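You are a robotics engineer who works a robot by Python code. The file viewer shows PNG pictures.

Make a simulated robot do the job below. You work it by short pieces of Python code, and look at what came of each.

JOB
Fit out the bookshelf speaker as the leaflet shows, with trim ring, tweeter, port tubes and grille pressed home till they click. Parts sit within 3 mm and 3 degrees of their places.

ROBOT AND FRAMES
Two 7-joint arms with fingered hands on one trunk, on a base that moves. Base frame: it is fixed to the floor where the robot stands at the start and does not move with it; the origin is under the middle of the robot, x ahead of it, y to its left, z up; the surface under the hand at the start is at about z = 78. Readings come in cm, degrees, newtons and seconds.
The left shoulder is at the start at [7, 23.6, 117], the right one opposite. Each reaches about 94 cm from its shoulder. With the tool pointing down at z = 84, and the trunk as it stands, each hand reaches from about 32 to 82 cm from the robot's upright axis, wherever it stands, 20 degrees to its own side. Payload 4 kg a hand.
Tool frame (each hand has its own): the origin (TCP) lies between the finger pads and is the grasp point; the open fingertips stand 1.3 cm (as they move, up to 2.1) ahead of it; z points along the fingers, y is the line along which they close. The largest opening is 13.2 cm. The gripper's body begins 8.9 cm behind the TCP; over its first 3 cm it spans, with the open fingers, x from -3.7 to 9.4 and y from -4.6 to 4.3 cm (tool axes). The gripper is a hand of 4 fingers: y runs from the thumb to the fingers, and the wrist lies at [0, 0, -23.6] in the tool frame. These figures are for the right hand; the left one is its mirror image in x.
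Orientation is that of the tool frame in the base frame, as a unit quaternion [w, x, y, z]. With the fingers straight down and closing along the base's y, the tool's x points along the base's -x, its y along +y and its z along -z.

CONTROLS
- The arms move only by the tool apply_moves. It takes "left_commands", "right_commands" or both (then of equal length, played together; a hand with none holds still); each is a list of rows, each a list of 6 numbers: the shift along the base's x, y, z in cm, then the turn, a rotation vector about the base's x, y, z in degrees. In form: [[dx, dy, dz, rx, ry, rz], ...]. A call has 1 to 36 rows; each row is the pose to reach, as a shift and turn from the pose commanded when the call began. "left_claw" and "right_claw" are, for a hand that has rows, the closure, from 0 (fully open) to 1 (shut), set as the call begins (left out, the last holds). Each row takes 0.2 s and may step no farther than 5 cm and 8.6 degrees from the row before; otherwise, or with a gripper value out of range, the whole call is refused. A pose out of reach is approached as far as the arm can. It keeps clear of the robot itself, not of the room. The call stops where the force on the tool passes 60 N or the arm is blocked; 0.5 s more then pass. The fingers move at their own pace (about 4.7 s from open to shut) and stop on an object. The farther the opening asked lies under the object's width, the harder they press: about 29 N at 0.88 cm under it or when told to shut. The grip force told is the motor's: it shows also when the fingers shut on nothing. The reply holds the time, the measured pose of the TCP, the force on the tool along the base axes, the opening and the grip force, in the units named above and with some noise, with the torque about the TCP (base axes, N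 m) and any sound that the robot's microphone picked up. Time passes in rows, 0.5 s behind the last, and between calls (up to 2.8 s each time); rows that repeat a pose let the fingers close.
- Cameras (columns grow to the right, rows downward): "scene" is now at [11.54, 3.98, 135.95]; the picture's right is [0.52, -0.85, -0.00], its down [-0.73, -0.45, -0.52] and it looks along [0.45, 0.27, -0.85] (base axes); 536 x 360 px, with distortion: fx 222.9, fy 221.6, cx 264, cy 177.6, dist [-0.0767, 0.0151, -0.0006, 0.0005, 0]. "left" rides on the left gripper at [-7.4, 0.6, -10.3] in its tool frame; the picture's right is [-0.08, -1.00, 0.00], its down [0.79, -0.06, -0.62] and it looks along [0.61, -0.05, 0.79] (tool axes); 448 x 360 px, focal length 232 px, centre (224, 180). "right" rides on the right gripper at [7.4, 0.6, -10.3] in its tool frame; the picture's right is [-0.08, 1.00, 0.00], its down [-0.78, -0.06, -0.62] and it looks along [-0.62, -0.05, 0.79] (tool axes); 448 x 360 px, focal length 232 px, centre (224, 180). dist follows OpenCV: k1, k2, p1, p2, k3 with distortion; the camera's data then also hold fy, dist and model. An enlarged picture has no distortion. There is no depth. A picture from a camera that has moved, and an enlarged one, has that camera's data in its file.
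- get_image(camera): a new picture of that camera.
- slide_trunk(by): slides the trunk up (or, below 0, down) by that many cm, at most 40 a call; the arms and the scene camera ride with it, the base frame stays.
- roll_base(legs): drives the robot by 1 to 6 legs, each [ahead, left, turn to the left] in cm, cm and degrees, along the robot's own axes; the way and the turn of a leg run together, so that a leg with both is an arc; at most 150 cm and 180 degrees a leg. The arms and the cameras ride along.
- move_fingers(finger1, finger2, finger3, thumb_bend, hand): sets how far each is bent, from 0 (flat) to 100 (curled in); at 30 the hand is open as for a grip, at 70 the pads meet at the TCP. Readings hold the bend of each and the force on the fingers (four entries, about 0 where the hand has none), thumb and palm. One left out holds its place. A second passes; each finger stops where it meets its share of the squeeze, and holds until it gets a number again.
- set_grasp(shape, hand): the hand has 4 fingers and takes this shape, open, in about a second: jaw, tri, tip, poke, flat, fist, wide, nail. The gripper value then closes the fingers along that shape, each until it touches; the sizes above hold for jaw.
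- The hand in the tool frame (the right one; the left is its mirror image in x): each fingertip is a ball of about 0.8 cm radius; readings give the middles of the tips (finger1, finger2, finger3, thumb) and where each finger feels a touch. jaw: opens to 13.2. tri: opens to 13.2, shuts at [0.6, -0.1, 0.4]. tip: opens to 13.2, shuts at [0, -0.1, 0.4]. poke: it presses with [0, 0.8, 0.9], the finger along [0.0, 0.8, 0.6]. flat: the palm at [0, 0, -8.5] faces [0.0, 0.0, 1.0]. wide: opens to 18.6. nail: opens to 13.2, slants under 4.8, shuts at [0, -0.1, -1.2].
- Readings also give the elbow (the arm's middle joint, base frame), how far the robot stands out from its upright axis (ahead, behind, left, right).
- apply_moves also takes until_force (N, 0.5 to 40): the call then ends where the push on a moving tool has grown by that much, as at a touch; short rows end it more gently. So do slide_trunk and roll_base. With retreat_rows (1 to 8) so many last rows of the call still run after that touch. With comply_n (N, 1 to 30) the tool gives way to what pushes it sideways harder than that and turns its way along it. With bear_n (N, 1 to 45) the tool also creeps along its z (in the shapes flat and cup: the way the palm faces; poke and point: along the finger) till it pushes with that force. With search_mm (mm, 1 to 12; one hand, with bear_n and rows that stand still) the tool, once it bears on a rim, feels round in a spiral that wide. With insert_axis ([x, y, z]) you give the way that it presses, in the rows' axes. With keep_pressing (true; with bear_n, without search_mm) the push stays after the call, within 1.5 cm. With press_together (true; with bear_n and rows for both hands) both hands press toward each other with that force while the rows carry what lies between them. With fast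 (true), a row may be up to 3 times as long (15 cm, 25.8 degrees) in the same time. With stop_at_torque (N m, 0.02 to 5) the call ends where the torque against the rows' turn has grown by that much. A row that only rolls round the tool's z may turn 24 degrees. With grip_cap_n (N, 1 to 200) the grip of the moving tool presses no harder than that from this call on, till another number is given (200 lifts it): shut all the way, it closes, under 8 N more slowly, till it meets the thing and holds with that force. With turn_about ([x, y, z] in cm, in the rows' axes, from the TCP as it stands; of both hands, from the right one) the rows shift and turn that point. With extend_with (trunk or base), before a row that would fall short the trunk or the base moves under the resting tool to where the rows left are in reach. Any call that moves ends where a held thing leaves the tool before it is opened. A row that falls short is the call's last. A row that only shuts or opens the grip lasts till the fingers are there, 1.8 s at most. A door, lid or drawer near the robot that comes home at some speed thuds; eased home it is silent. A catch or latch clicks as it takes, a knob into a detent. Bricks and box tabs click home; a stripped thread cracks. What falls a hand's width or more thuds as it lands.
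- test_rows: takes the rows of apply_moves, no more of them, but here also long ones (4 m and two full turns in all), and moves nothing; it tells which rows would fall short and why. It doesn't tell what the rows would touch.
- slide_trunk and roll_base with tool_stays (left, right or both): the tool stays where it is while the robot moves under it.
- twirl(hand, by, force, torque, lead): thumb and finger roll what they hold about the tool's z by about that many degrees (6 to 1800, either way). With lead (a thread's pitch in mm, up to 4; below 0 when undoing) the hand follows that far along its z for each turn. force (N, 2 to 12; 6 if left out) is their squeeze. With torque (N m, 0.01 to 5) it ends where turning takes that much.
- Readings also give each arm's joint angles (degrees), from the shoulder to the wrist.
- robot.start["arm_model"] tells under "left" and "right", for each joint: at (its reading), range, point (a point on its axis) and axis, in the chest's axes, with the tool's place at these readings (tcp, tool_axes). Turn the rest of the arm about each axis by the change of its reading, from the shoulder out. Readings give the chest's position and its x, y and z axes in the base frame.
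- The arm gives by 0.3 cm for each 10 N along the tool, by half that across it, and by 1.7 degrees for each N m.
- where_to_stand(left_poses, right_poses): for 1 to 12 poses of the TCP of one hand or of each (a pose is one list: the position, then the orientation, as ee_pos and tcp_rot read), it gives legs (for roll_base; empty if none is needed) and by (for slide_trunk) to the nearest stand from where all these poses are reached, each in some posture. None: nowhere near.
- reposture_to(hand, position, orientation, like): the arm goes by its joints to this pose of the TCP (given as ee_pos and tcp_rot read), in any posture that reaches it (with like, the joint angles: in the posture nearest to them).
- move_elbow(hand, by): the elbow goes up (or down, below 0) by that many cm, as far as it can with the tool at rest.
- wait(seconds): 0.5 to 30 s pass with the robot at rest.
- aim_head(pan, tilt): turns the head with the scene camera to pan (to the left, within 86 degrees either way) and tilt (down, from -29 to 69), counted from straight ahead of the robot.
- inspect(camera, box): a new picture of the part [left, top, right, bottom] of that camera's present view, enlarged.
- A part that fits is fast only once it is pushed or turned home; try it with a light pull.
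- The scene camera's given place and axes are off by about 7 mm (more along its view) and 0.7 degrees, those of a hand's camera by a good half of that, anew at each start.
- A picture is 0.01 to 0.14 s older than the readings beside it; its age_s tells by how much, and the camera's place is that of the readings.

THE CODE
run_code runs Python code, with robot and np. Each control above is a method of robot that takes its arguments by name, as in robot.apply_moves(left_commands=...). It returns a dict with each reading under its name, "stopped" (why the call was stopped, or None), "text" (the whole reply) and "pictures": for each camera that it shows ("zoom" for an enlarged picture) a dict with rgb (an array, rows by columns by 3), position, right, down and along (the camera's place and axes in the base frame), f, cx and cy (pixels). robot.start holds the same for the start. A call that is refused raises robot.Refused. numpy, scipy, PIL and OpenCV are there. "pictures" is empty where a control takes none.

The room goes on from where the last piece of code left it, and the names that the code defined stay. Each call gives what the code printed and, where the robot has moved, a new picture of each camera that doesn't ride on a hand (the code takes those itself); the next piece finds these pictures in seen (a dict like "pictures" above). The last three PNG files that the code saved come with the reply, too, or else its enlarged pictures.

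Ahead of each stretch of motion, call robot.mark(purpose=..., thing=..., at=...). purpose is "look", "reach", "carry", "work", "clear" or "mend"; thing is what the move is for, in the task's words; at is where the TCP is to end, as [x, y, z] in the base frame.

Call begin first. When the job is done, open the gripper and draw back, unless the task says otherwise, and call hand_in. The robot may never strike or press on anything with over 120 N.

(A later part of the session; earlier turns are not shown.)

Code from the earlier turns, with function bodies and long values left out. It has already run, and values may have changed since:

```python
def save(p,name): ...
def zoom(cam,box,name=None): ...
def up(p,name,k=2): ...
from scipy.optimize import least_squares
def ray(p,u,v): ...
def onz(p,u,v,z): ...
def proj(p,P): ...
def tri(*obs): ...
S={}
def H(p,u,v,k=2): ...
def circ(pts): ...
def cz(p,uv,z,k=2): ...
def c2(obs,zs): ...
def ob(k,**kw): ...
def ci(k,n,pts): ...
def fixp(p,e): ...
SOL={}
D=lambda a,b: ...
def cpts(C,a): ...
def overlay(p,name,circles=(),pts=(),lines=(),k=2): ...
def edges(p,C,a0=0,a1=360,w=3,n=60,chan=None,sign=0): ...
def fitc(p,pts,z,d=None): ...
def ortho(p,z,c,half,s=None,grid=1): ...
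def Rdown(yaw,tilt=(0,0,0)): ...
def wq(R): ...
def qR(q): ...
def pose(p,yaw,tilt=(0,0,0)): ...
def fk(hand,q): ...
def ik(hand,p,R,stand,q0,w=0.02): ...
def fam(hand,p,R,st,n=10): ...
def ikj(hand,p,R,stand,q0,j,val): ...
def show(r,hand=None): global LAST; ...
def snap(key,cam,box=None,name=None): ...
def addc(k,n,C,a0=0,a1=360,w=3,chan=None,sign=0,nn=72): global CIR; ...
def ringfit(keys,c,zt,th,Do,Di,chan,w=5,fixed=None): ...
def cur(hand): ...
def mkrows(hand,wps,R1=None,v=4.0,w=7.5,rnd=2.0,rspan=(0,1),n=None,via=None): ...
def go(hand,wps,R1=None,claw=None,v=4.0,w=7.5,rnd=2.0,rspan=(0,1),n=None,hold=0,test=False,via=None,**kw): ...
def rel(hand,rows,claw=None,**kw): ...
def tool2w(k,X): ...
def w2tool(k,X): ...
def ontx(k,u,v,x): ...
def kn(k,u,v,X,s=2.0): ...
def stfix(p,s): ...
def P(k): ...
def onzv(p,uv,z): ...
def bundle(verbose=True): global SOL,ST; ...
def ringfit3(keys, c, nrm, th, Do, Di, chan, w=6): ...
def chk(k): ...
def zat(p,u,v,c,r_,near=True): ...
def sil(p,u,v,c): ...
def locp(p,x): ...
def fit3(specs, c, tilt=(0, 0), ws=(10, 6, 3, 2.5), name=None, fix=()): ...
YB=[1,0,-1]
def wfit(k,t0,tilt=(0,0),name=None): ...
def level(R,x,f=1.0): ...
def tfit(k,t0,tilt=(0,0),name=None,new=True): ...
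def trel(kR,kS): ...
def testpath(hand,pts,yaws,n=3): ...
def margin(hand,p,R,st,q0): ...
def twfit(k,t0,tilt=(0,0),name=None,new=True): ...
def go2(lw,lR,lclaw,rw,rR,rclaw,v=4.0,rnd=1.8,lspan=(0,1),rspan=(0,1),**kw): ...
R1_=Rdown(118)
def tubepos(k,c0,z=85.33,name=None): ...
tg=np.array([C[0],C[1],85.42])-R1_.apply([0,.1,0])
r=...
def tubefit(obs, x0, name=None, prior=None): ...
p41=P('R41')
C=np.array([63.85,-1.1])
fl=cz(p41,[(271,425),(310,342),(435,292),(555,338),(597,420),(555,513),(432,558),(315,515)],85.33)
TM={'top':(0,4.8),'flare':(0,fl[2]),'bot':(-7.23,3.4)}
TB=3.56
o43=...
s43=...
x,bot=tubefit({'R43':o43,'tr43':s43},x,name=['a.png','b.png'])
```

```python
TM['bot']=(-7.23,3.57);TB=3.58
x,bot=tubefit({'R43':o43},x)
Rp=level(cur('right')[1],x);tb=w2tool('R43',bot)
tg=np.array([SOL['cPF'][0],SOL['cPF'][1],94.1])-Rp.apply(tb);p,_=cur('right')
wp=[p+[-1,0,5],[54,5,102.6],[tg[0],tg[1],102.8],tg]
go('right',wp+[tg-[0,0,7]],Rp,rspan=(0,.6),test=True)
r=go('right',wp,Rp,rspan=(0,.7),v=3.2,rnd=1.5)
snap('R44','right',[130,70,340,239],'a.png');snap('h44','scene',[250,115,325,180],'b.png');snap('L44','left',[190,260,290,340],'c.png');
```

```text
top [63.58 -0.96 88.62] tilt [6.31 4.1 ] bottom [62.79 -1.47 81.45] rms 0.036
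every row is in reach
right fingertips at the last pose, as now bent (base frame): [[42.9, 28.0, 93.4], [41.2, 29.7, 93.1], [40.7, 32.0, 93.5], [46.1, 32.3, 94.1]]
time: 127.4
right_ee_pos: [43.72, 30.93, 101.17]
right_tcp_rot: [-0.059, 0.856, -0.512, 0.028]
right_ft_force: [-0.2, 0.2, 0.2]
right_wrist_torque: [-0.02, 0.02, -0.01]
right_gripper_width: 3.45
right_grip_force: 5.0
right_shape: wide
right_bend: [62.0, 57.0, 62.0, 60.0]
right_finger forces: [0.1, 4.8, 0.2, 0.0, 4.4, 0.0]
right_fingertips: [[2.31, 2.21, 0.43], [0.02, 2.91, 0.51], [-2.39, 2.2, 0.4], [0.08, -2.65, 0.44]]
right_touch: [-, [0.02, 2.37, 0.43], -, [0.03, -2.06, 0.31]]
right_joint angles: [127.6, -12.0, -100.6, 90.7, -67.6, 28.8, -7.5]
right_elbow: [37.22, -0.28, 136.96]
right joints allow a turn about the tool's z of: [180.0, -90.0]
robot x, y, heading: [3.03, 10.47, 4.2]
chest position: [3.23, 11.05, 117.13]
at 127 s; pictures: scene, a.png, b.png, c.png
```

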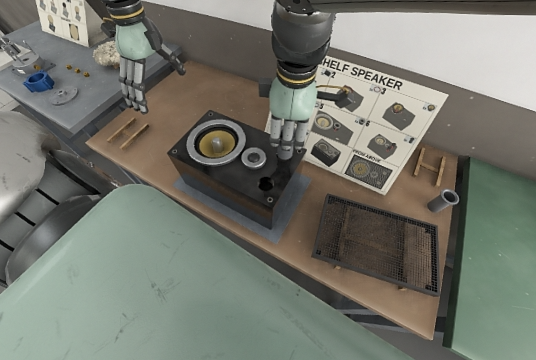

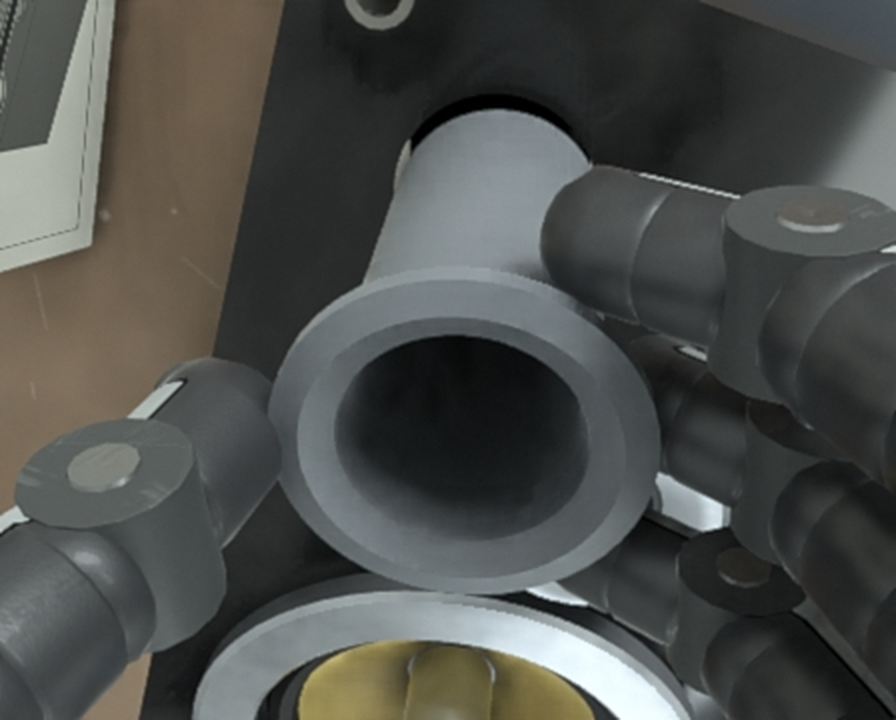

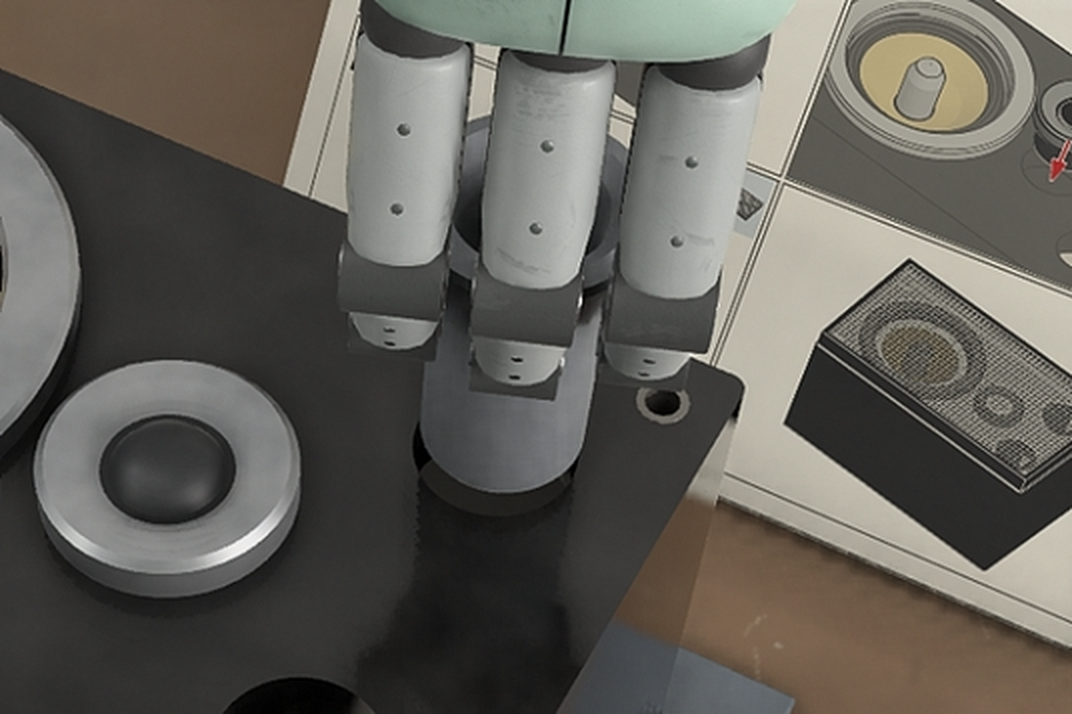

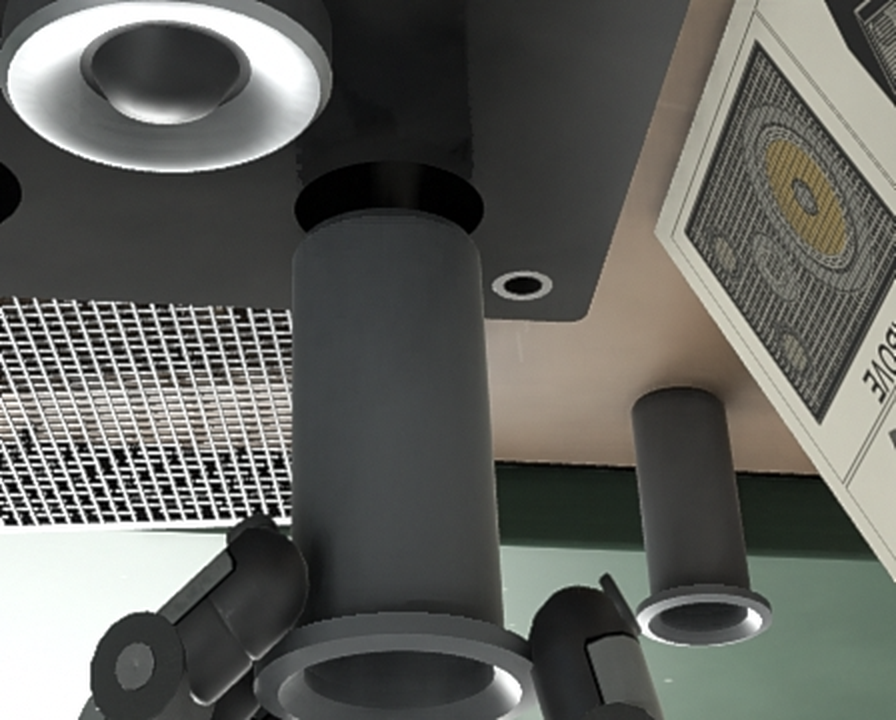

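```python
def anchored(k,pts,n):
    p=dict(P(k));C=SOL[n];c_=fitc(p,(np.array(pts)+.5)/2-.5,C[2],d=C[3])[0];print(k,'hole seen at',c_[:2]-C[:2]);p['position']=p['position']-np.r_[c_[:2]-C[:2],0];return p
def tubefit2(pairs,x0):
    def f(x):
        r=[]
        for p,o in pairs:
            L=locp(p,x)
            for nm,(dz,Dm) in TM.items():
                if nm in o: r+=list(np.linalg.norm(onzv(L,(np.array(o[nm])+.5)/2-.5,dz)[:,:2],axis=1)-Dm/2)
            for u,v in o.get('side',[]): r.append(2*(sil(L,u,v,np.zeros(2))[0]-TB/2))
        return np.array(r)
    s=least_squares(f,np.array(x0,float)+1e-3,x_scale=[1,1,1,.15,.15]);x=s.x
    n=np.array([x[3],x[4],1]);n/=np.linalg.norm(n);bot=x[:3]-7.23*n
    print('top',x[:3],'tilt',np.degrees(x[3:]),'bottom',bot,'rms',s.fun.std().round(3));return x,bot
a=anchored('R44',[(394,185),(410,140),(450,105),(495,94),(545,108),(582,143)],'cPF')
b=anchored('h44',[(413,455),(425,487),(460,510),(500,516),(545,505),(572,478),(419,425)],'cPF')
c=anchored('L44',[(294,208),(320,177),(390,161),(455,177),(484,208),(303,230),(474,230)],'cPF')
oa=dict(flare=[(297,440),(336,362),(461,317),(576,358),(626,447),(586,535),(466,577),(341,533)],bot=[(412,156),(450,121),(498,109),(547,119),(582,150)],side=[(367,275),(397,192)])
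ob_=dict(bot=[(426,450),(455,480),(500,493),(545,486),(575,463)],side=[(425,370),(421,415),(584,435),(595,350)])
oc=dict(side=[(292,280),(292,500),(483,280),(500,590)],bot=[(305,243),(345,222),(390,217),(435,222),(470,242)])
x,bot=tubefit2([(a,oa),(b,ob_),(c,oc)],[43.3,31,101.4,0,0]);print(SOL['cPF'][:2]-bot[:2])
x_,bot_=tubefit2([(a,oa),(b,ob_)],[43.3,31,101.4,0,0]);print(SOL['cPF'][:2]-bot_[:2])
```

```text
R44 hole seen at [-0.1   0.09]
h44 hole seen at [-0.02 -0.01]
L44 hole seen at [ 0.04 -0.07]
top [ 43.3   30.88 101.58] tilt [0.39 0.2 ] bottom [43.25 30.86 94.35] rms 0.044
[0.04 0.14]
top [ 43.28  30.92 101.51] tilt [0.31 0.53] bottom [43.24 30.86 94.28] rms 0.036
[0.05 0.14]
at 127 s; pictures: none, as the robot has not moved
```

```python
r=rel('right',[[.03,.08,-.2]]+[[.04,.13,-z] for z in(.45,.7,.95,1.2,1.5,1.9,2.4,2.9,3.4,3.9,4.4,4.9,5.3,5.6,5.8)],until_force=3)
snap('R45','right',[130,70,340,239],'a.png');snap('h45','scene',[250,115,325,180],'b.png');snap('L45','left',[190,250,290,330],'c.png');
```

```text
time: 130.9
right_ee_pos: [43.67, 31.2, 95.37]
right_tcp_rot: [-0.059, 0.856, -0.512, 0.028]
right_ft_force: [0.2, -0.5, 0.7]
right_wrist_torque: [0.01, -0.02, 0.04]
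right_gripper_width: 3.45
right_grip_force: 4.9
right_shape: wide
right_bend: [62.0, 57.0, 62.0, 60.0]
right_finger forces: [0.0, 4.8, 0.0, 0.1, 4.5, 0.0]
right_fingertips: [[2.31, 2.21, 0.43], [0.02, 2.91, 0.51], [-2.39, 2.2, 0.4], [0.08, -2.65, 0.44]]
right_touch: [-, [0.01, 2.41, 0.4], -, [0.08, -2.06, 0.31]]
right_joint angles: [121.8, -13.6, -104.0, 92.2, -64.8, 22.3, -5.5]
right_elbow: [39.3, 0.44, 134.02]
right joints allow a turn about the tool's z of: [180.0, -80.0]
robot x, y, heading: [3.03, 10.47, 4.2]
chest position: [3.24, 11.06, 117.13]
at 131 s; pictures: scene, a.png, b.png, c.png
```

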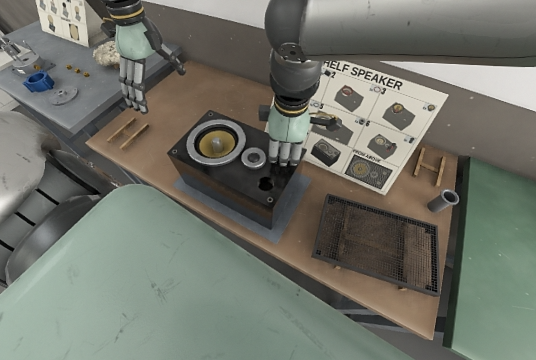

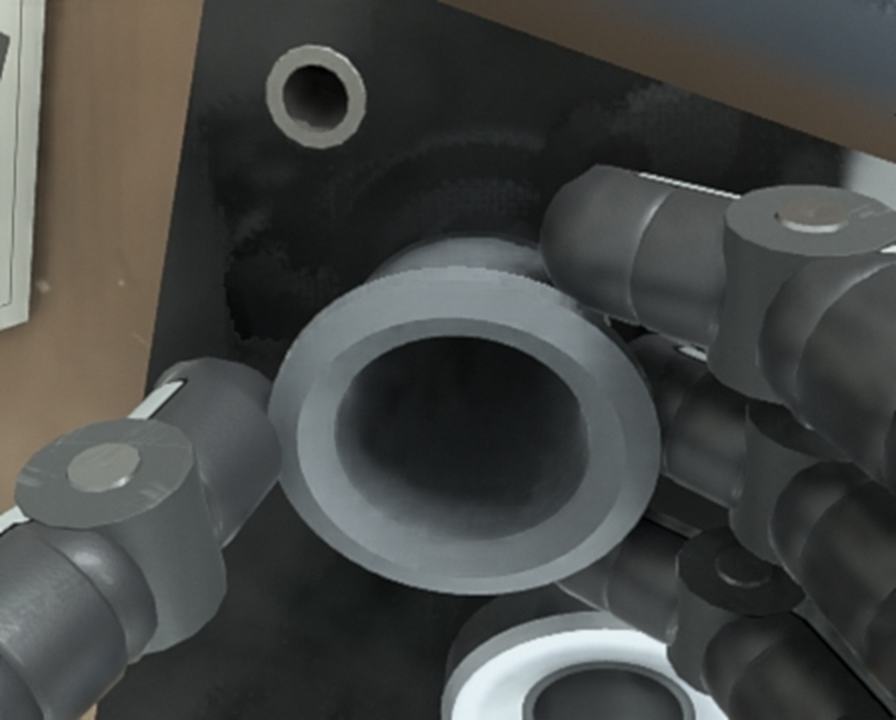

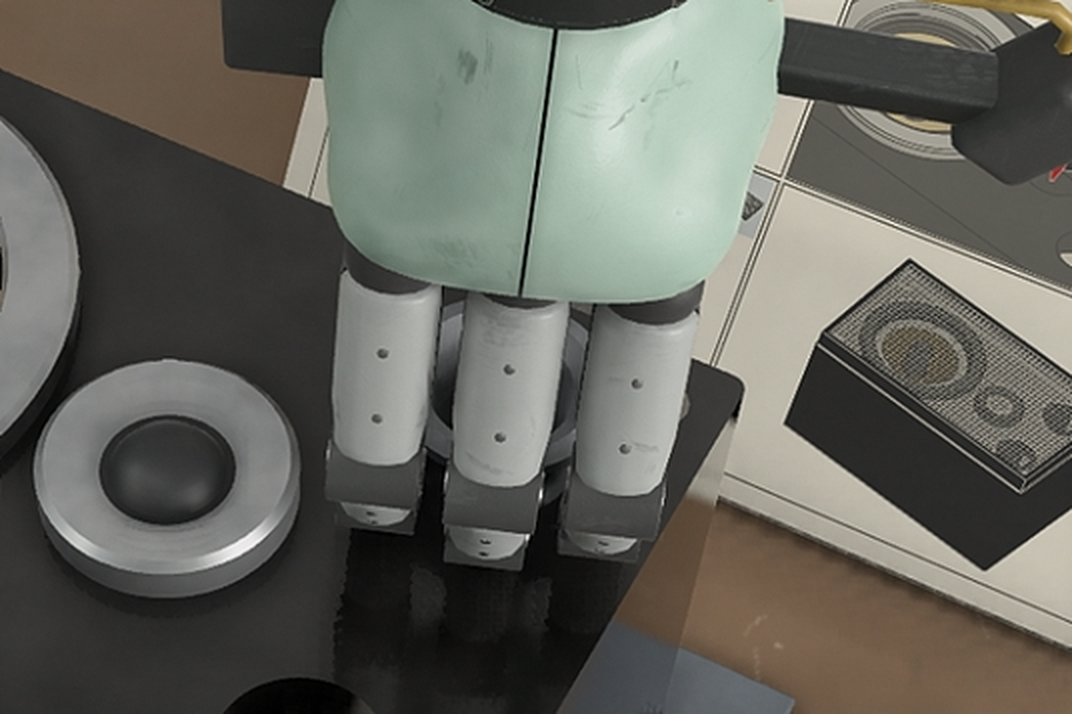

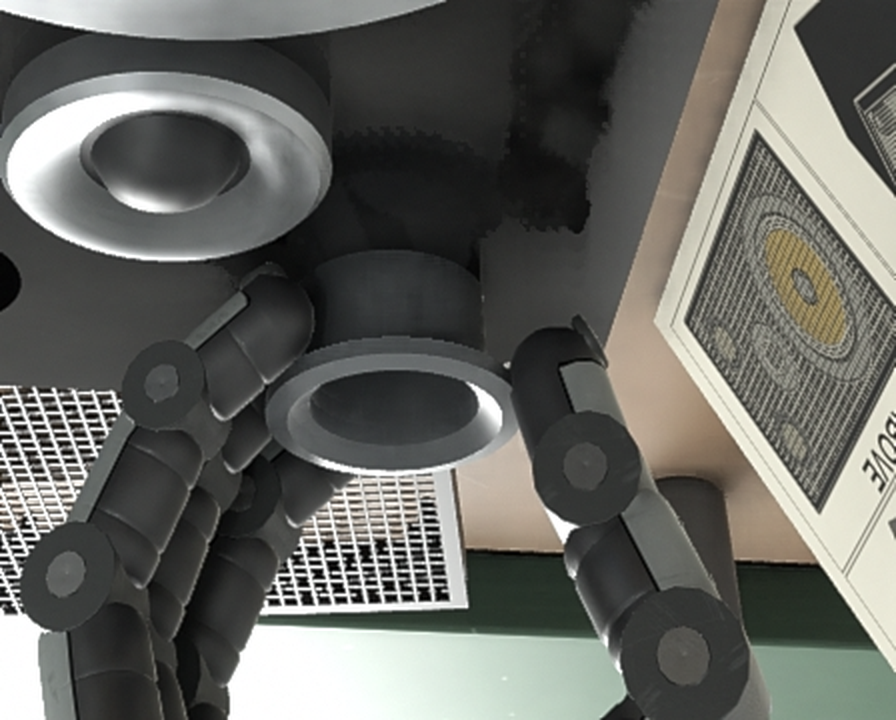

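```python
robot.mark(purpose='work',thing='port tube',at=[43.3,31.05,95.0])
r=rel('right',[[0,0,.1]],claw=1-5.2/18.6)
snap('L46','left',[190,250,290,330],'c.png')
p,_=cur('right');tgp=np.array([43.3,31.08,96.0])
r=go('right',[p+[0,0,.5],tgp],R1_,n=3,rnd=.2)
snap('R46','right',[130,70,340,239],'a.png');snap('h46','scene',[250,115,325,180],'b.png');
```

```text
time: 131.6
right_ee_pos: [43.66, 31.2, 95.38]
right_tcp_rot: [-0.059, 0.856, -0.512, 0.028]
right_ft_force: [-0.6, -0.3, 0.1]
right_wrist_torque: [0.02, 0.02, -0.02]
right_gripper_width: 3.64
right_grip_force: 0.1
right_shape: wide
right_bend: [62.0, 56.0, 61.0, 59.0]
right_finger forces: [0.0, 0.7, 0.1, 0.1, 0.4, 0.0]
right_fingertips: [[2.31, 2.21, 0.43], [-0.03, 3.01, 0.55], [-2.28, 2.28, 0.52], [0.0, -2.89, 0.35]]
right_touch: [-, [-0.05, 2.49, 0.29], -, [0.05, -1.98, 0.25]]
right_joint angles: [121.8, -13.6, -104.0, 92.2, -64.8, 22.3, -5.5]
right_elbow: [39.3, 0.44, 134.02]
right joints allow a turn about the tool's z of: [180.0, -80.0]
robot x, y, heading: [3.03, 10.47, 4.2]
chest position: [3.24, 11.05, 117.13]
time: 133.2
right_ee_pos: [43.34, 31.07, 96.07]
right_tcp_rot: [-0.001, 0.859, -0.513, 0.003]
right_ft_force: [0.6, -0.1, 0.7]
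right_wrist_torque: [0.0, -0.01, 0.03]
right_gripper_width: 5.16
right_grip_force: 0.1
right_shape: wide
right_bend: [55.0, 54.0, 54.0, 54.0]
right_finger forces: [0.1, 0.1, 0.0, 0.1, 0.1, 0.1]
right_fingertips: [[2.29, 3.37, 0.54], [0.04, 3.39, 0.53], [-2.34, 3.5, 0.44], [0.0, -3.53, 0.44]]
right_joint angles: [122.1, -16.7, -105.4, 84.5, -67.6, 32.3, -11.0]
right_elbow: [38.51, 2.36, 133.57]
right joints allow a turn about the tool's z of: [190.0, -40.0]
robot x, y, heading: [3.03, 10.47, 4.2]
chest position: [3.23, 11.07, 117.13]
at 133 s; pictures: scene, c.png, a.png, b.png
```

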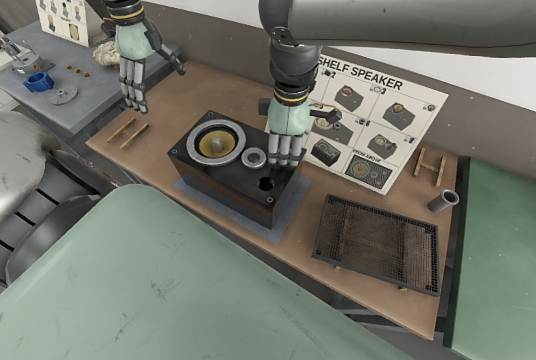

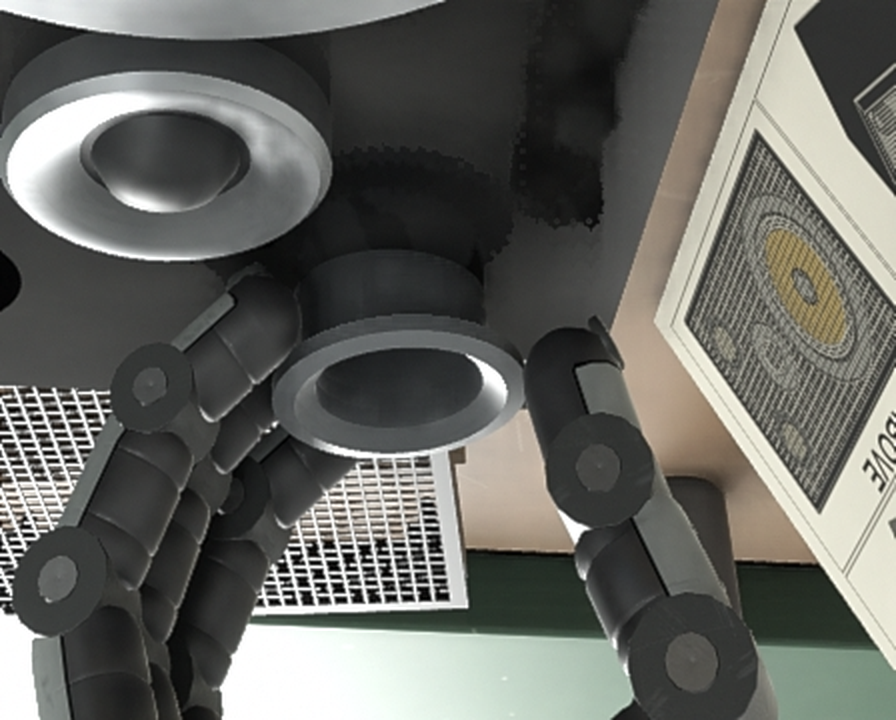

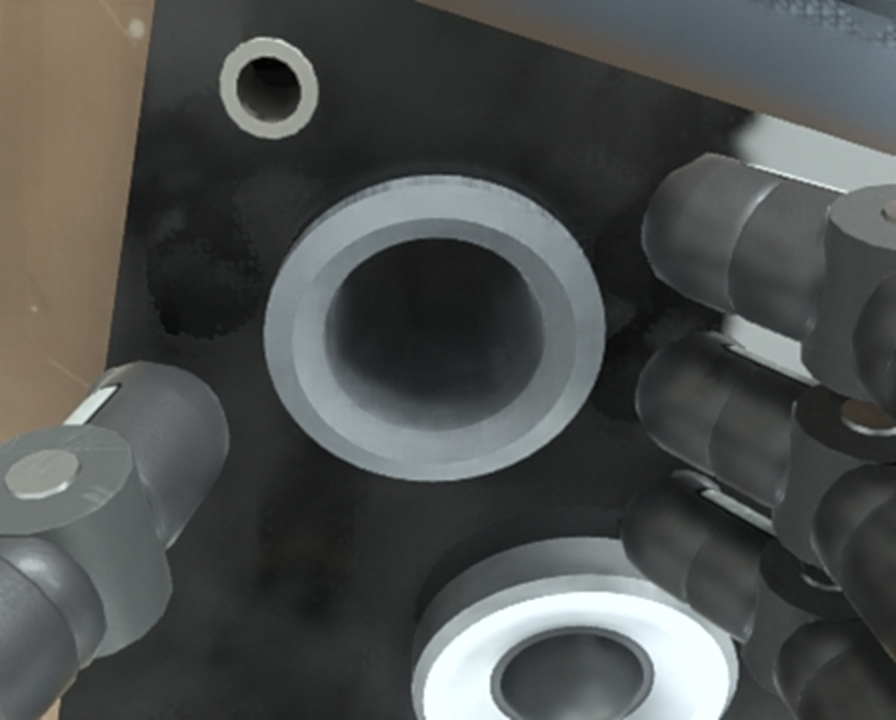

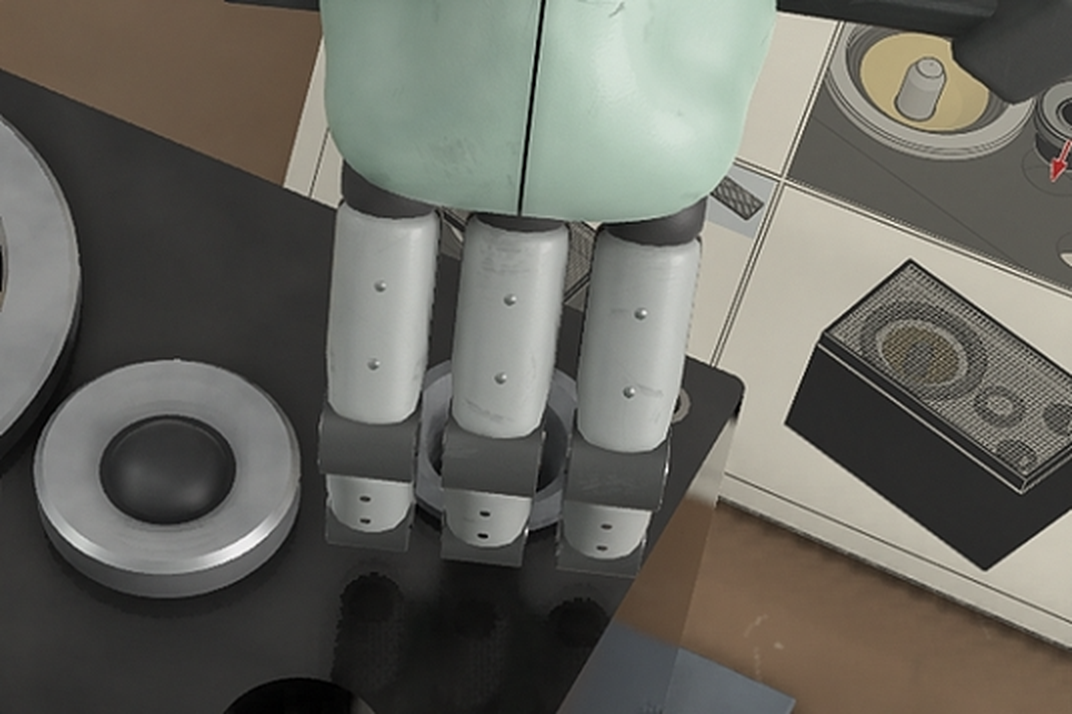

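```python
r=rel('right',[[0,0,-z] for z in(.1,.2,.3,.4,.45)],claw=1-2.55/18.6)
r=rel('right',[[0,0,-z] for z in np.arange(.2,2.21,.2)],until_force=28)
snap('R47','right',[130,70,340,239],'a.png');snap('L47','left',[190,250,290,330],'c.png');
```

```text
time: 134.7
right_ee_pos: [43.35, 30.93, 95.74]
right_tcp_rot: [-0.001, 0.859, -0.513, 0.003]
right_ft_force: [-0.9, -0.6, -0.1]
right_wrist_torque: [0.01, 0.03, -0.01]
right_gripper_width: 2.69
right_grip_force: 0.0
right_shape: wide
right_bend: [62.0, 62.0, 62.0, 62.0]
right_finger forces: [0.1, 0.1, 0.0, 0.0, 0.1, 0.1]
right_fingertips: [[2.33, 2.2, 0.44], [0.0, 2.08, 0.55], [-2.32, 2.16, 0.45], [-0.02, -2.11, 0.36]]
right_joint angles: [121.7, -16.5, -105.5, 84.9, -67.4, 31.7, -10.8]
right_elbow: [38.78, 2.26, 133.19]
right joints allow a turn about the tool's z of: [190.0, -40.0]
robot x, y, heading: [3.03, 10.47, 4.2]
chest position: [3.23, 11.06, 117.13]
time: 137.2
right_ee_pos: [43.37, 31.11, 95.26]
right_tcp_rot: [0.004, 0.859, -0.513, 0.0]
right_ft_force: [0.4, -1.2, 8.1]
right_wrist_torque: [-0.05, 0.08, -0.01]
right_gripper_width: 2.47
right_grip_force: 0.1
right_shape: wide
right_bend: [62.0, 62.0, 62.0, 62.0]
right_finger forces: [0.0, 8.9, 0.1, 0.1, 0.1, 0.0]
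right_fingertips: [[2.23, 2.1, 0.5], [0.0, 2.0, 0.54], [-2.32, 2.16, 0.45], [0.01, -2.37, 0.44]]
right_touch: [-, [-0.21, 2.01, 1.56], -, -]
right_joint angles: [121.7, -17.3, -106.8, 83.8, -66.4, 33.0, -11.0]
right_elbow: [38.31, 2.53, 133.66]
right joints allow a turn about the tool's z of: [190.0, -40.0]
robot x, y, heading: [3.05, 10.47, 4.2]
chest position: [3.25, 10.92, 117.26]
heard: snap
stopped in row 10 (right hand): the force on the tool changed by as much as was asked; the commanded pose now lies on the row's line, as far along as the tool got
at 137 s; pictures: scene, a.png, c.png
```

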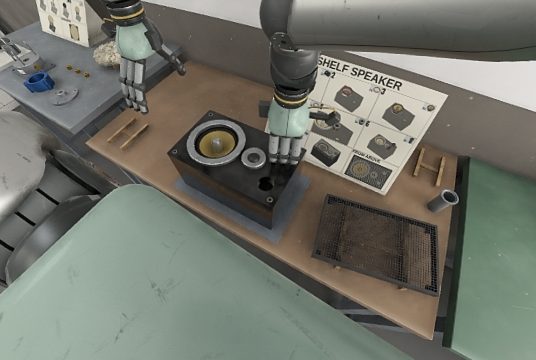

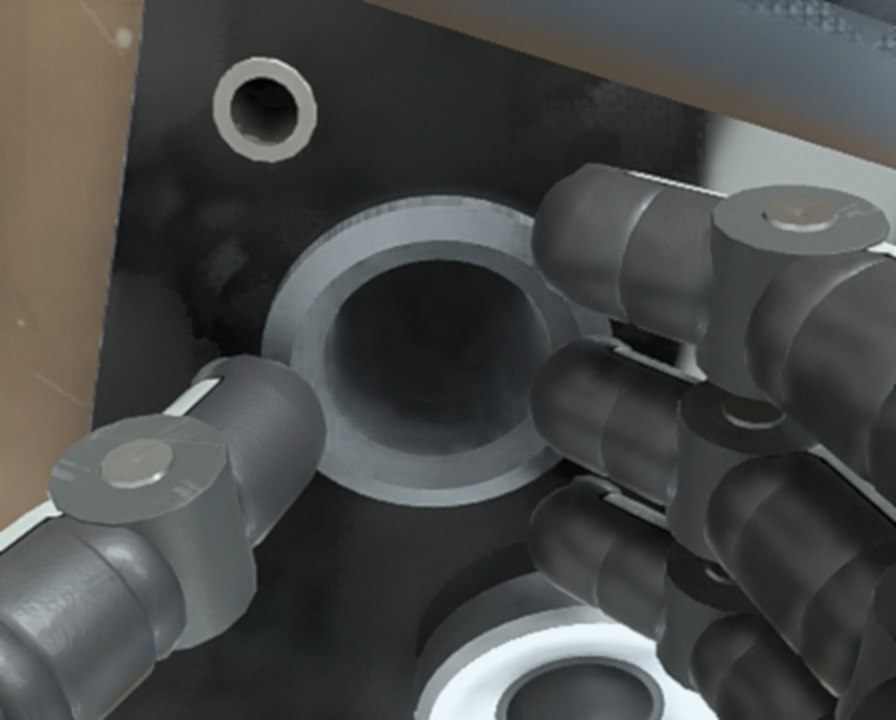

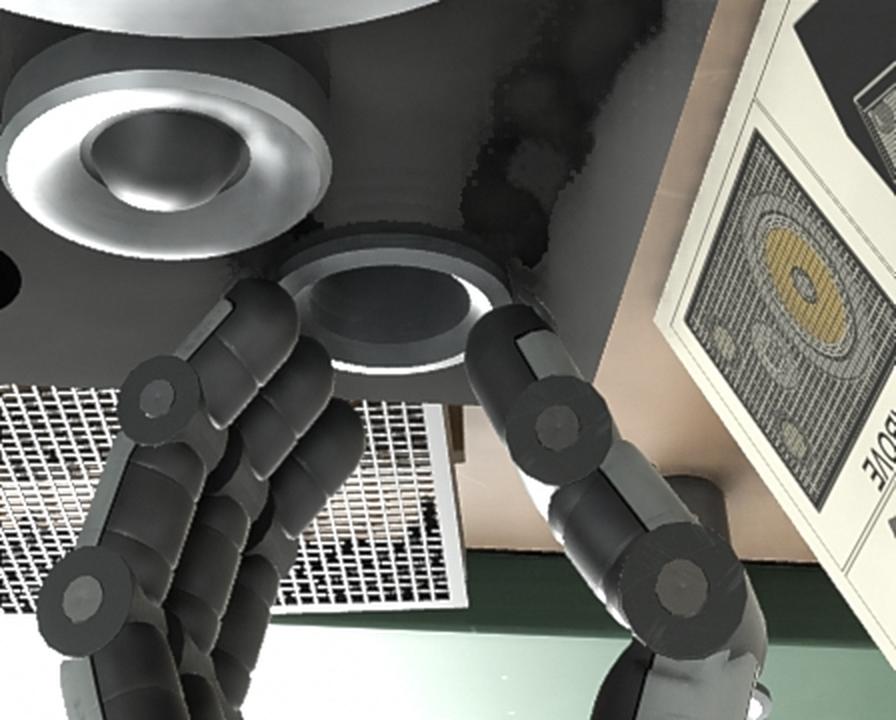

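```python
R2_=Rdown(100);C=SOL['pR'];tg=np.array([C[0],C[1],85.66])-R2_.apply([0,.22,0])
robot.mark(purpose='reach',thing='port tube',at=tg.tolist())
p,_=cur('right')
r=go('right',[p+[0,0,3.5],[48,18,98.5],tg+[0,0,8],tg+[0,0,3.5]],R2_,claw=1-6.2/18.6,rnd=1.5,rspan=(.1,.9))
C=tubepos('R48',C,name='c.png')
if np.linalg.norm(C[:2]-SOL['pR'][:2])<.35:
    tg=np.array([C[0],C[1],85.66])-R2_.apply([0,.22,0])
    r=go('right',[tg],R2_,v=1.4,until_force=4)
    C=tubepos('R49',C,name='a.png');print(tg-cur('right')[0])
snap('cab49','scene',[225,125,315,205],'b.png');
```

```text
time: 141.2
right_ee_pos: [64.38, -9.39, 88.86]
right_tcp_rot: [-0.004, 0.764, -0.645, 0.005]
right_ft_force: [0.4, 0.6, 0.0]
right_wrist_torque: [-0.02, -0.02, 0.02]
right_gripper_width: 6.17
right_grip_force: 0.1
right_shape: wide
right_bend: [51.0, 51.0, 51.0, 51.0]
right_finger forces: [0.0, 0.1, 0.0, 0.0, 0.0, 0.0]
right_fingertips: [[2.31, 3.81, 0.51], [-0.03, 3.89, 0.5], [-2.31, 3.94, 0.49], [0.0, -4.13, 0.36]]
right_joint angles: [115.4, 30.6, -127.7, 87.7, -66.3, 21.8, -41.3]
right_elbow: [41.56, -25.88, 128.7]
right joints allow a turn about the tool's z of: [220.0, -140.0]
robot x, y, heading: [3.03, 10.47, 4.2]
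chest position: [3.28, 10.77, 117.27]
R48 [64.33 -9.23 85.33  4.8 ] [64.33 -9.24 85.33  4.82] 50 in tool [-0.18  0.06  3.53]
time: 143.0
right_ee_pos: [64.55, -9.04, 85.73]
right_tcp_rot: [0.001, 0.767, -0.641, -0.002]
right_ft_force: [0.6, 0.1, 0.4]
right_wrist_torque: [0.0, 0.0, -0.02]
right_gripper_width: 6.17
right_grip_force: 0.0
right_shape: wide
right_bend: [51.0, 51.0, 51.0, 51.0]
right_finger forces: [0.0, 0.0, 0.1, 0.0, 0.0, 0.1]
right_fingertips: [[2.31, 3.81, 0.51], [-0.03, 3.89, 0.5], [-2.31, 3.94, 0.49], [0.0, -4.13, 0.36]]
right_joint angles: [110.6, 29.9, -126.4, 85.0, -65.7, 19.9, -42.8]
right_elbow: [42.33, -25.33, 126.71]
right joints allow a turn about the tool's z of: [220.0, -140.0]
robot x, y, heading: [3.03, 10.47, 4.2]
chest position: [3.33, 10.9, 117.39]
R49 [64.18 -9.19 85.33  4.8 ] [64.19 -9.22 85.33  4.85] 50 in tool [0.09 0.39 0.4 ]
[-0.   -0.15 -0.07]
at 143 s; pictures: scene, c.png, a.png, b.png
```

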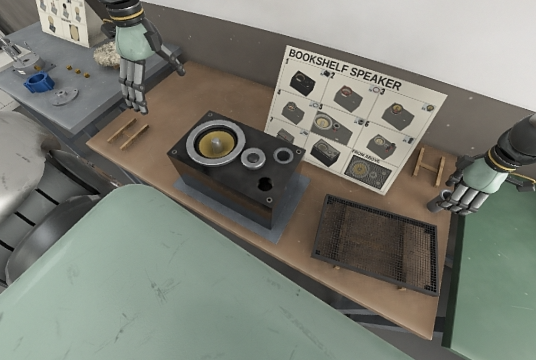

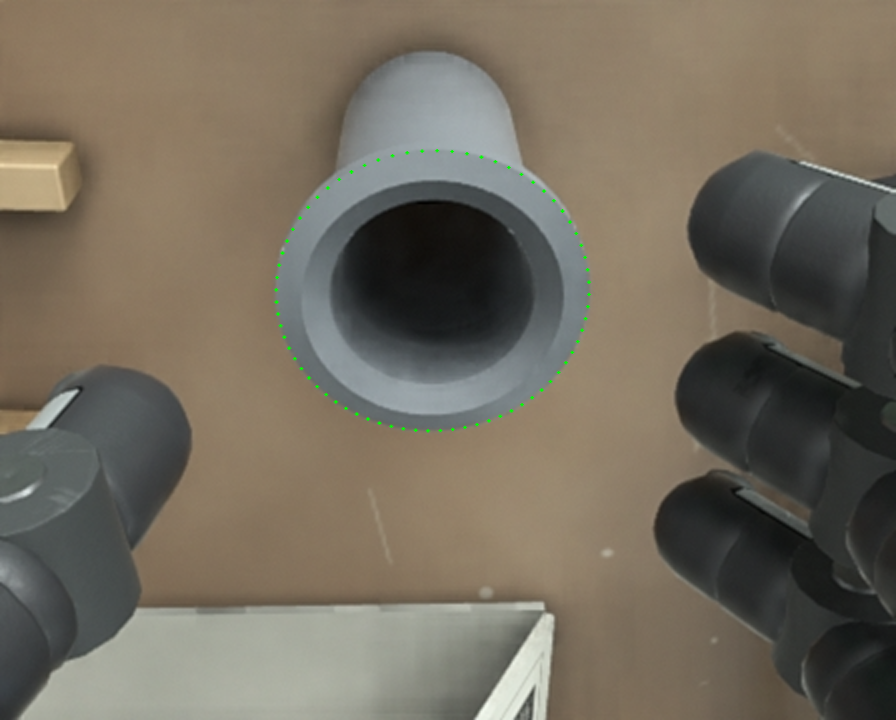

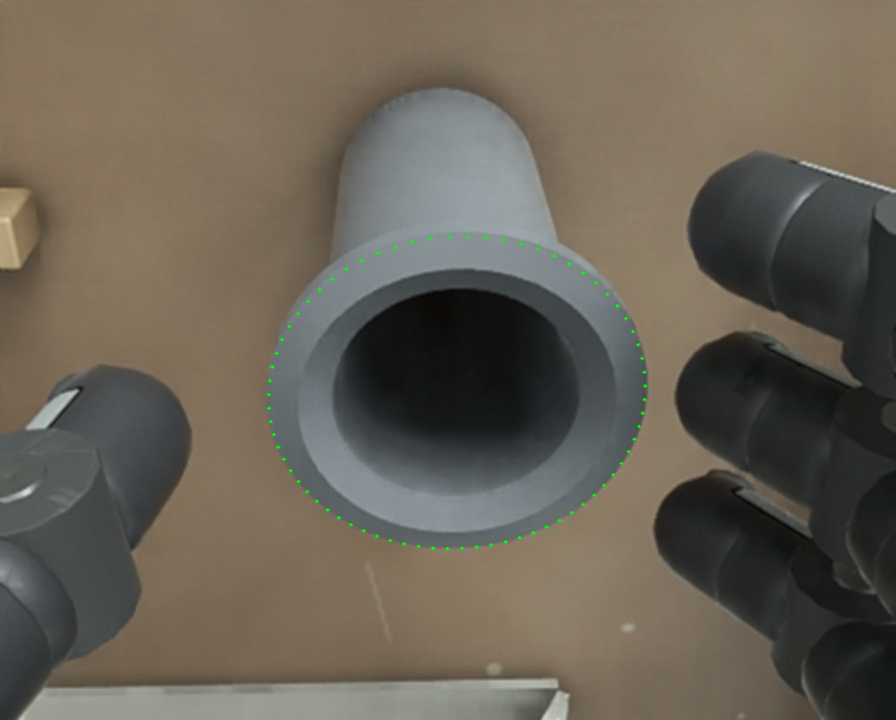

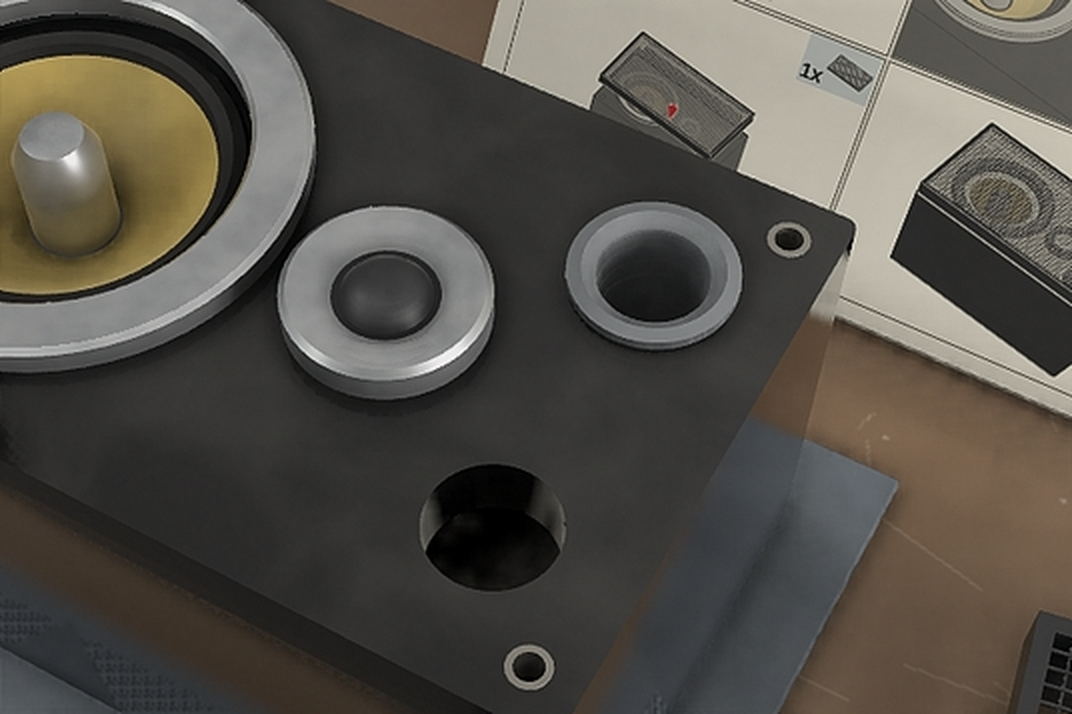

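```python
r=rel('right',[[-.03,-.05,-.07]]+[[-.06,-.08,-.13]]*6,claw=1-3.2/18.6,grip_cap_n=11)
snap('R50','right',[130,70,340,239],'c.png')
if min(np.array(r['right_finger forces'])[[1,4]])>2:
    robot.mark(purpose='carry',thing='port tube',at=[34.35,29.85,95])
    p,_=cur('right');r=go('right',[p+[0,0,3]],v=1.5)
    snap('R51','right',[130,70,340,239],'a.png');snap('tr51','scene',[400,170,490,230],'b.png')
```

```text
time: 145.1
right_ee_pos: [64.45, -9.21, 85.55]
right_tcp_rot: [0.002, 0.768, -0.641, -0.001]
right_ft_force: [-0.1, 0.4, -0.5]
right_mean force: [-0.07, 0.03, 0.18]
right_wrist_torque: [0.01, -0.03, 0.0]
right_gripper_width: 3.89
right_grip_force: 11.2
right_shape: wide
right_bend: [61.0, 55.0, 61.0, 58.0]
right_finger forces: [1.0, 6.6, 0.9, 0.1, 8.7, 0.0]
right_fingertips: [[2.33, 2.33, 0.4], [0.06, 3.21, 0.48], [-2.32, 2.33, 0.46], [-0.02, -2.86, 0.33]]
right_touch: [[1.65, 1.91, 0.45], [-0.04, 2.59, 0.46], [-1.71, 1.89, 0.37], [-0.07, -2.13, 0.31]]
right_joint angles: [110.6, 30.2, -126.5, 85.2, -65.6, 19.7, -42.9]
right_elbow: [42.38, -25.75, 126.44]
right joints allow a turn about the tool's z of: [220.0, -140.0]
robot x, y, heading: [3.03, 10.47, 4.2]
chest position: [3.31, 10.9, 117.39]
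time: 146.1
right_ee_pos: [64.51, -9.19, 88.64]
right_tcp_rot: [0.001, 0.768, -0.641, -0.002]
right_ft_force: [-0.3, -0.4, -0.3]
right_wrist_torque: [0.01, 0.03, 0.02]
right_gripper_width: 3.89
right_grip_force: 10.7
right_shape: wide
right_bend: [61.0, 55.0, 61.0, 58.0]
right_finger forces: [0.9, 6.7, 0.9, 0.1, 8.6, 0.0]
right_fingertips: [[2.33, 2.33, 0.4], [0.06, 3.21, 0.48], [-2.32, 2.33, 0.46], [-0.02, -2.86, 0.33]]
right_touch: [[1.65, 1.85, 0.37], [-0.06, 2.61, 0.52], [-1.65, 1.91, 0.36], [-0.01, -2.14, 0.28]]
right_joint angles: [113.4, 30.1, -125.6, 85.2, -68.4, 21.9, -43.6]
right_elbow: [41.85, -25.58, 128.16]
right joints allow a turn about the tool's z of: [220.0, -140.0]
robot x, y, heading: [3.03, 10.47, 4.2]
chest position: [3.3, 10.9, 117.39]
at 146 s; pictures: scene, c.png, a.png, b.png
```

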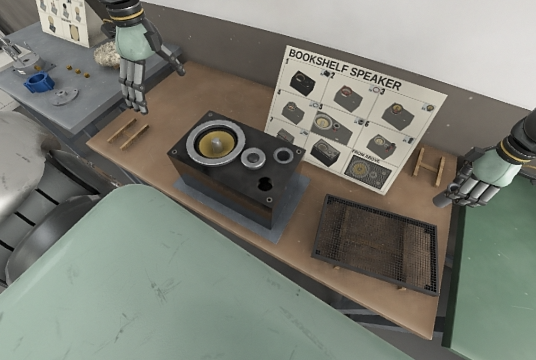

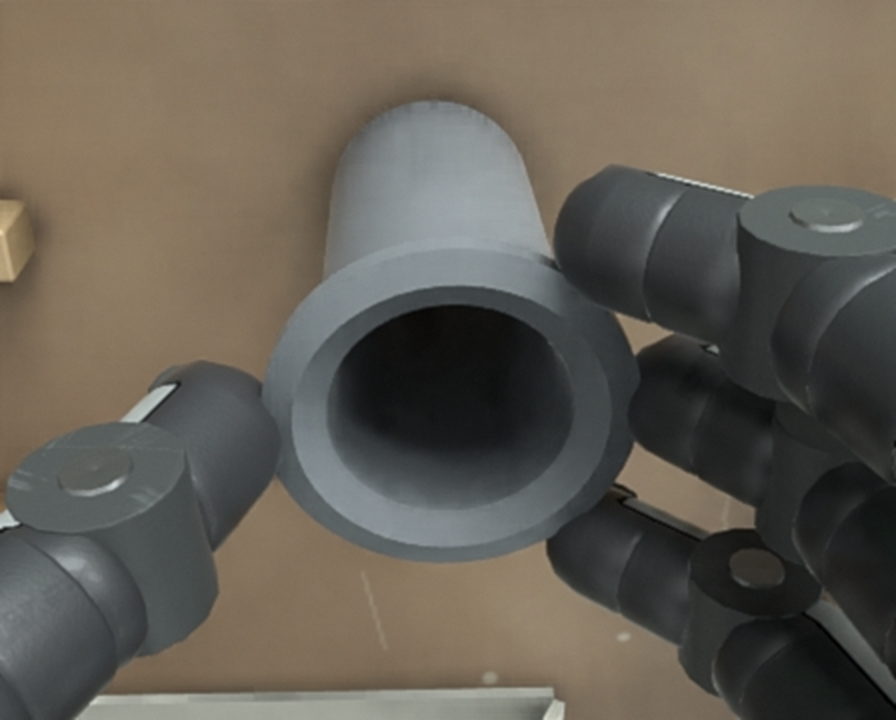

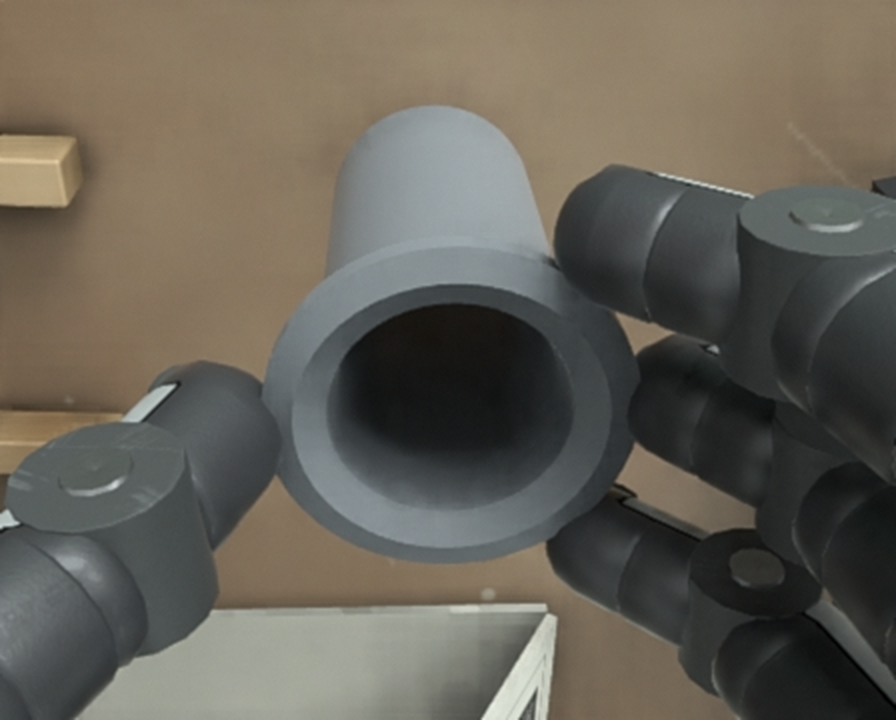

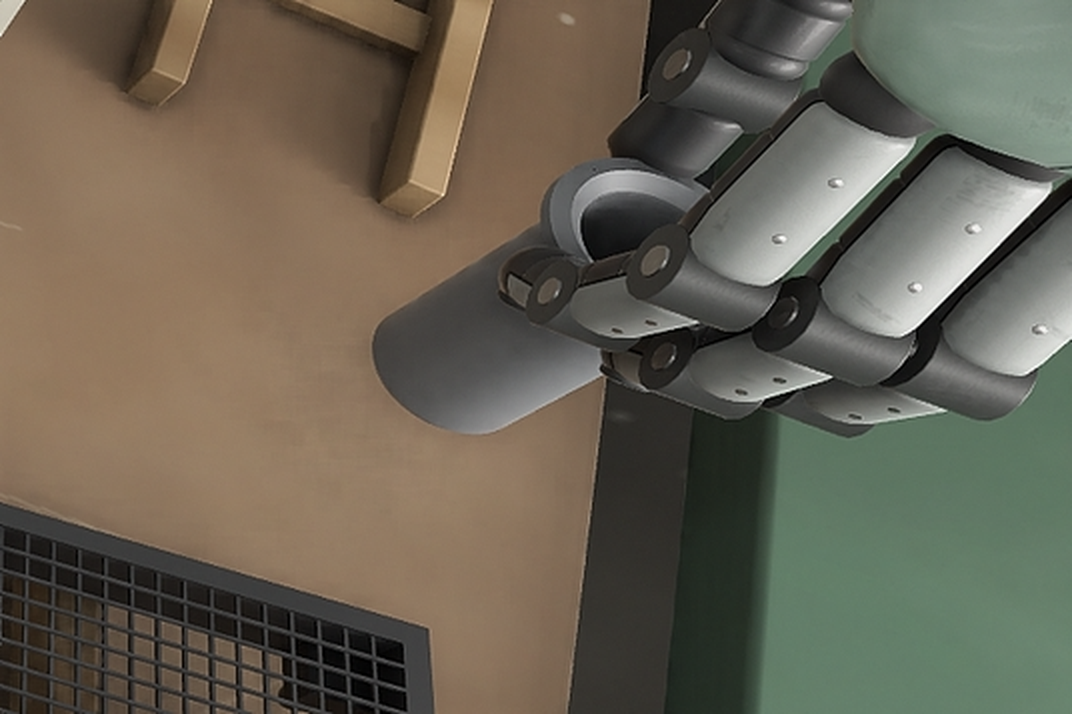

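```python
o51=dict(flare=[(292,415),(335,328),(452,284),(570,328),(611,408),(568,501),(447,546),(335,505)],bot=[(346,155),(385,117),(433,105),(482,116),(518,150)],side=[(328,268),(335,195),(548,248),(530,185)])
x,bot=tubefit({'R51':o51},[64.2,-9.2,88.4,0,0])
Rp=level(cur('right')[1],x);tb=w2tool('R51',bot)
tg=np.array([SOL['cPN'][0],SOL['cPN'][1]+.1,94.1])-Rp.apply(tb);p,_=cur('right')
wp=[p+[-1,0,5],[50,2,102.9],[tg[0],tg[1],103.1],tg]
go('right',wp+[tg-[0,0,7.5]],Rp,rspan=(0,.6),test=True)
r=go('right',wp,Rp,rspan=(0,.7),v=3.6,rnd=1.5)
snap('R52','right',[130,70,340,239],'a.png');snap('h52','scene',[232,145,307,210],'b.png');snap('L52','left',[135,258,235,338],'c.png');
```

```text
top [64.29 -8.95 88.38] tilt [-0.34 -0.4 ] bottom [64.33 -8.9  81.15] rms 0.014
every row is in reach
right fingertips at the last pose, as now bent (base frame): [[32.7, 27.0, 93.6], [31.4, 29.1, 93.5], [31.9, 31.6, 93.6], [37.3, 30.2, 93.7]]
time: 150.6
right_ee_pos: [34.59, 29.63, 101.27]
right_tcp_rot: [0.004, 0.768, -0.641, -0.002]
right_ft_force: [0.2, 0.5, -0.8]
right_wrist_torque: [0.01, 0.04, 0.0]
right_gripper_width: 3.84
right_grip_force: 11.3
right_shape: wide
right_bend: [61.0, 56.0, 61.0, 58.0]
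right_finger forces: [0.9, 6.8, 0.7, 0.0, 8.1, 0.1]
right_fingertips: [[2.33, 2.33, 0.4], [0.06, 3.21, 0.48], [-2.32, 2.33, 0.46], [-0.02, -2.86, 0.33]]
right_touch: [[1.7, 1.86, 0.4], [0.06, 2.6, 0.53], [-1.69, 1.93, 0.43], [0.02, -2.14, 0.33]]
right_joint angles: [130.0, -13.2, -95.5, 98.4, -67.5, 36.3, 20.6]
right_elbow: [36.32, 0.43, 138.3]
right joints allow a turn about the tool's z of: [150.0, -90.0]
robot x, y, heading: [3.03, 10.47, 4.2]
chest position: [3.22, 11.09, 117.36]
at 151 s; pictures: scene, a.png, b.png, c.png
```

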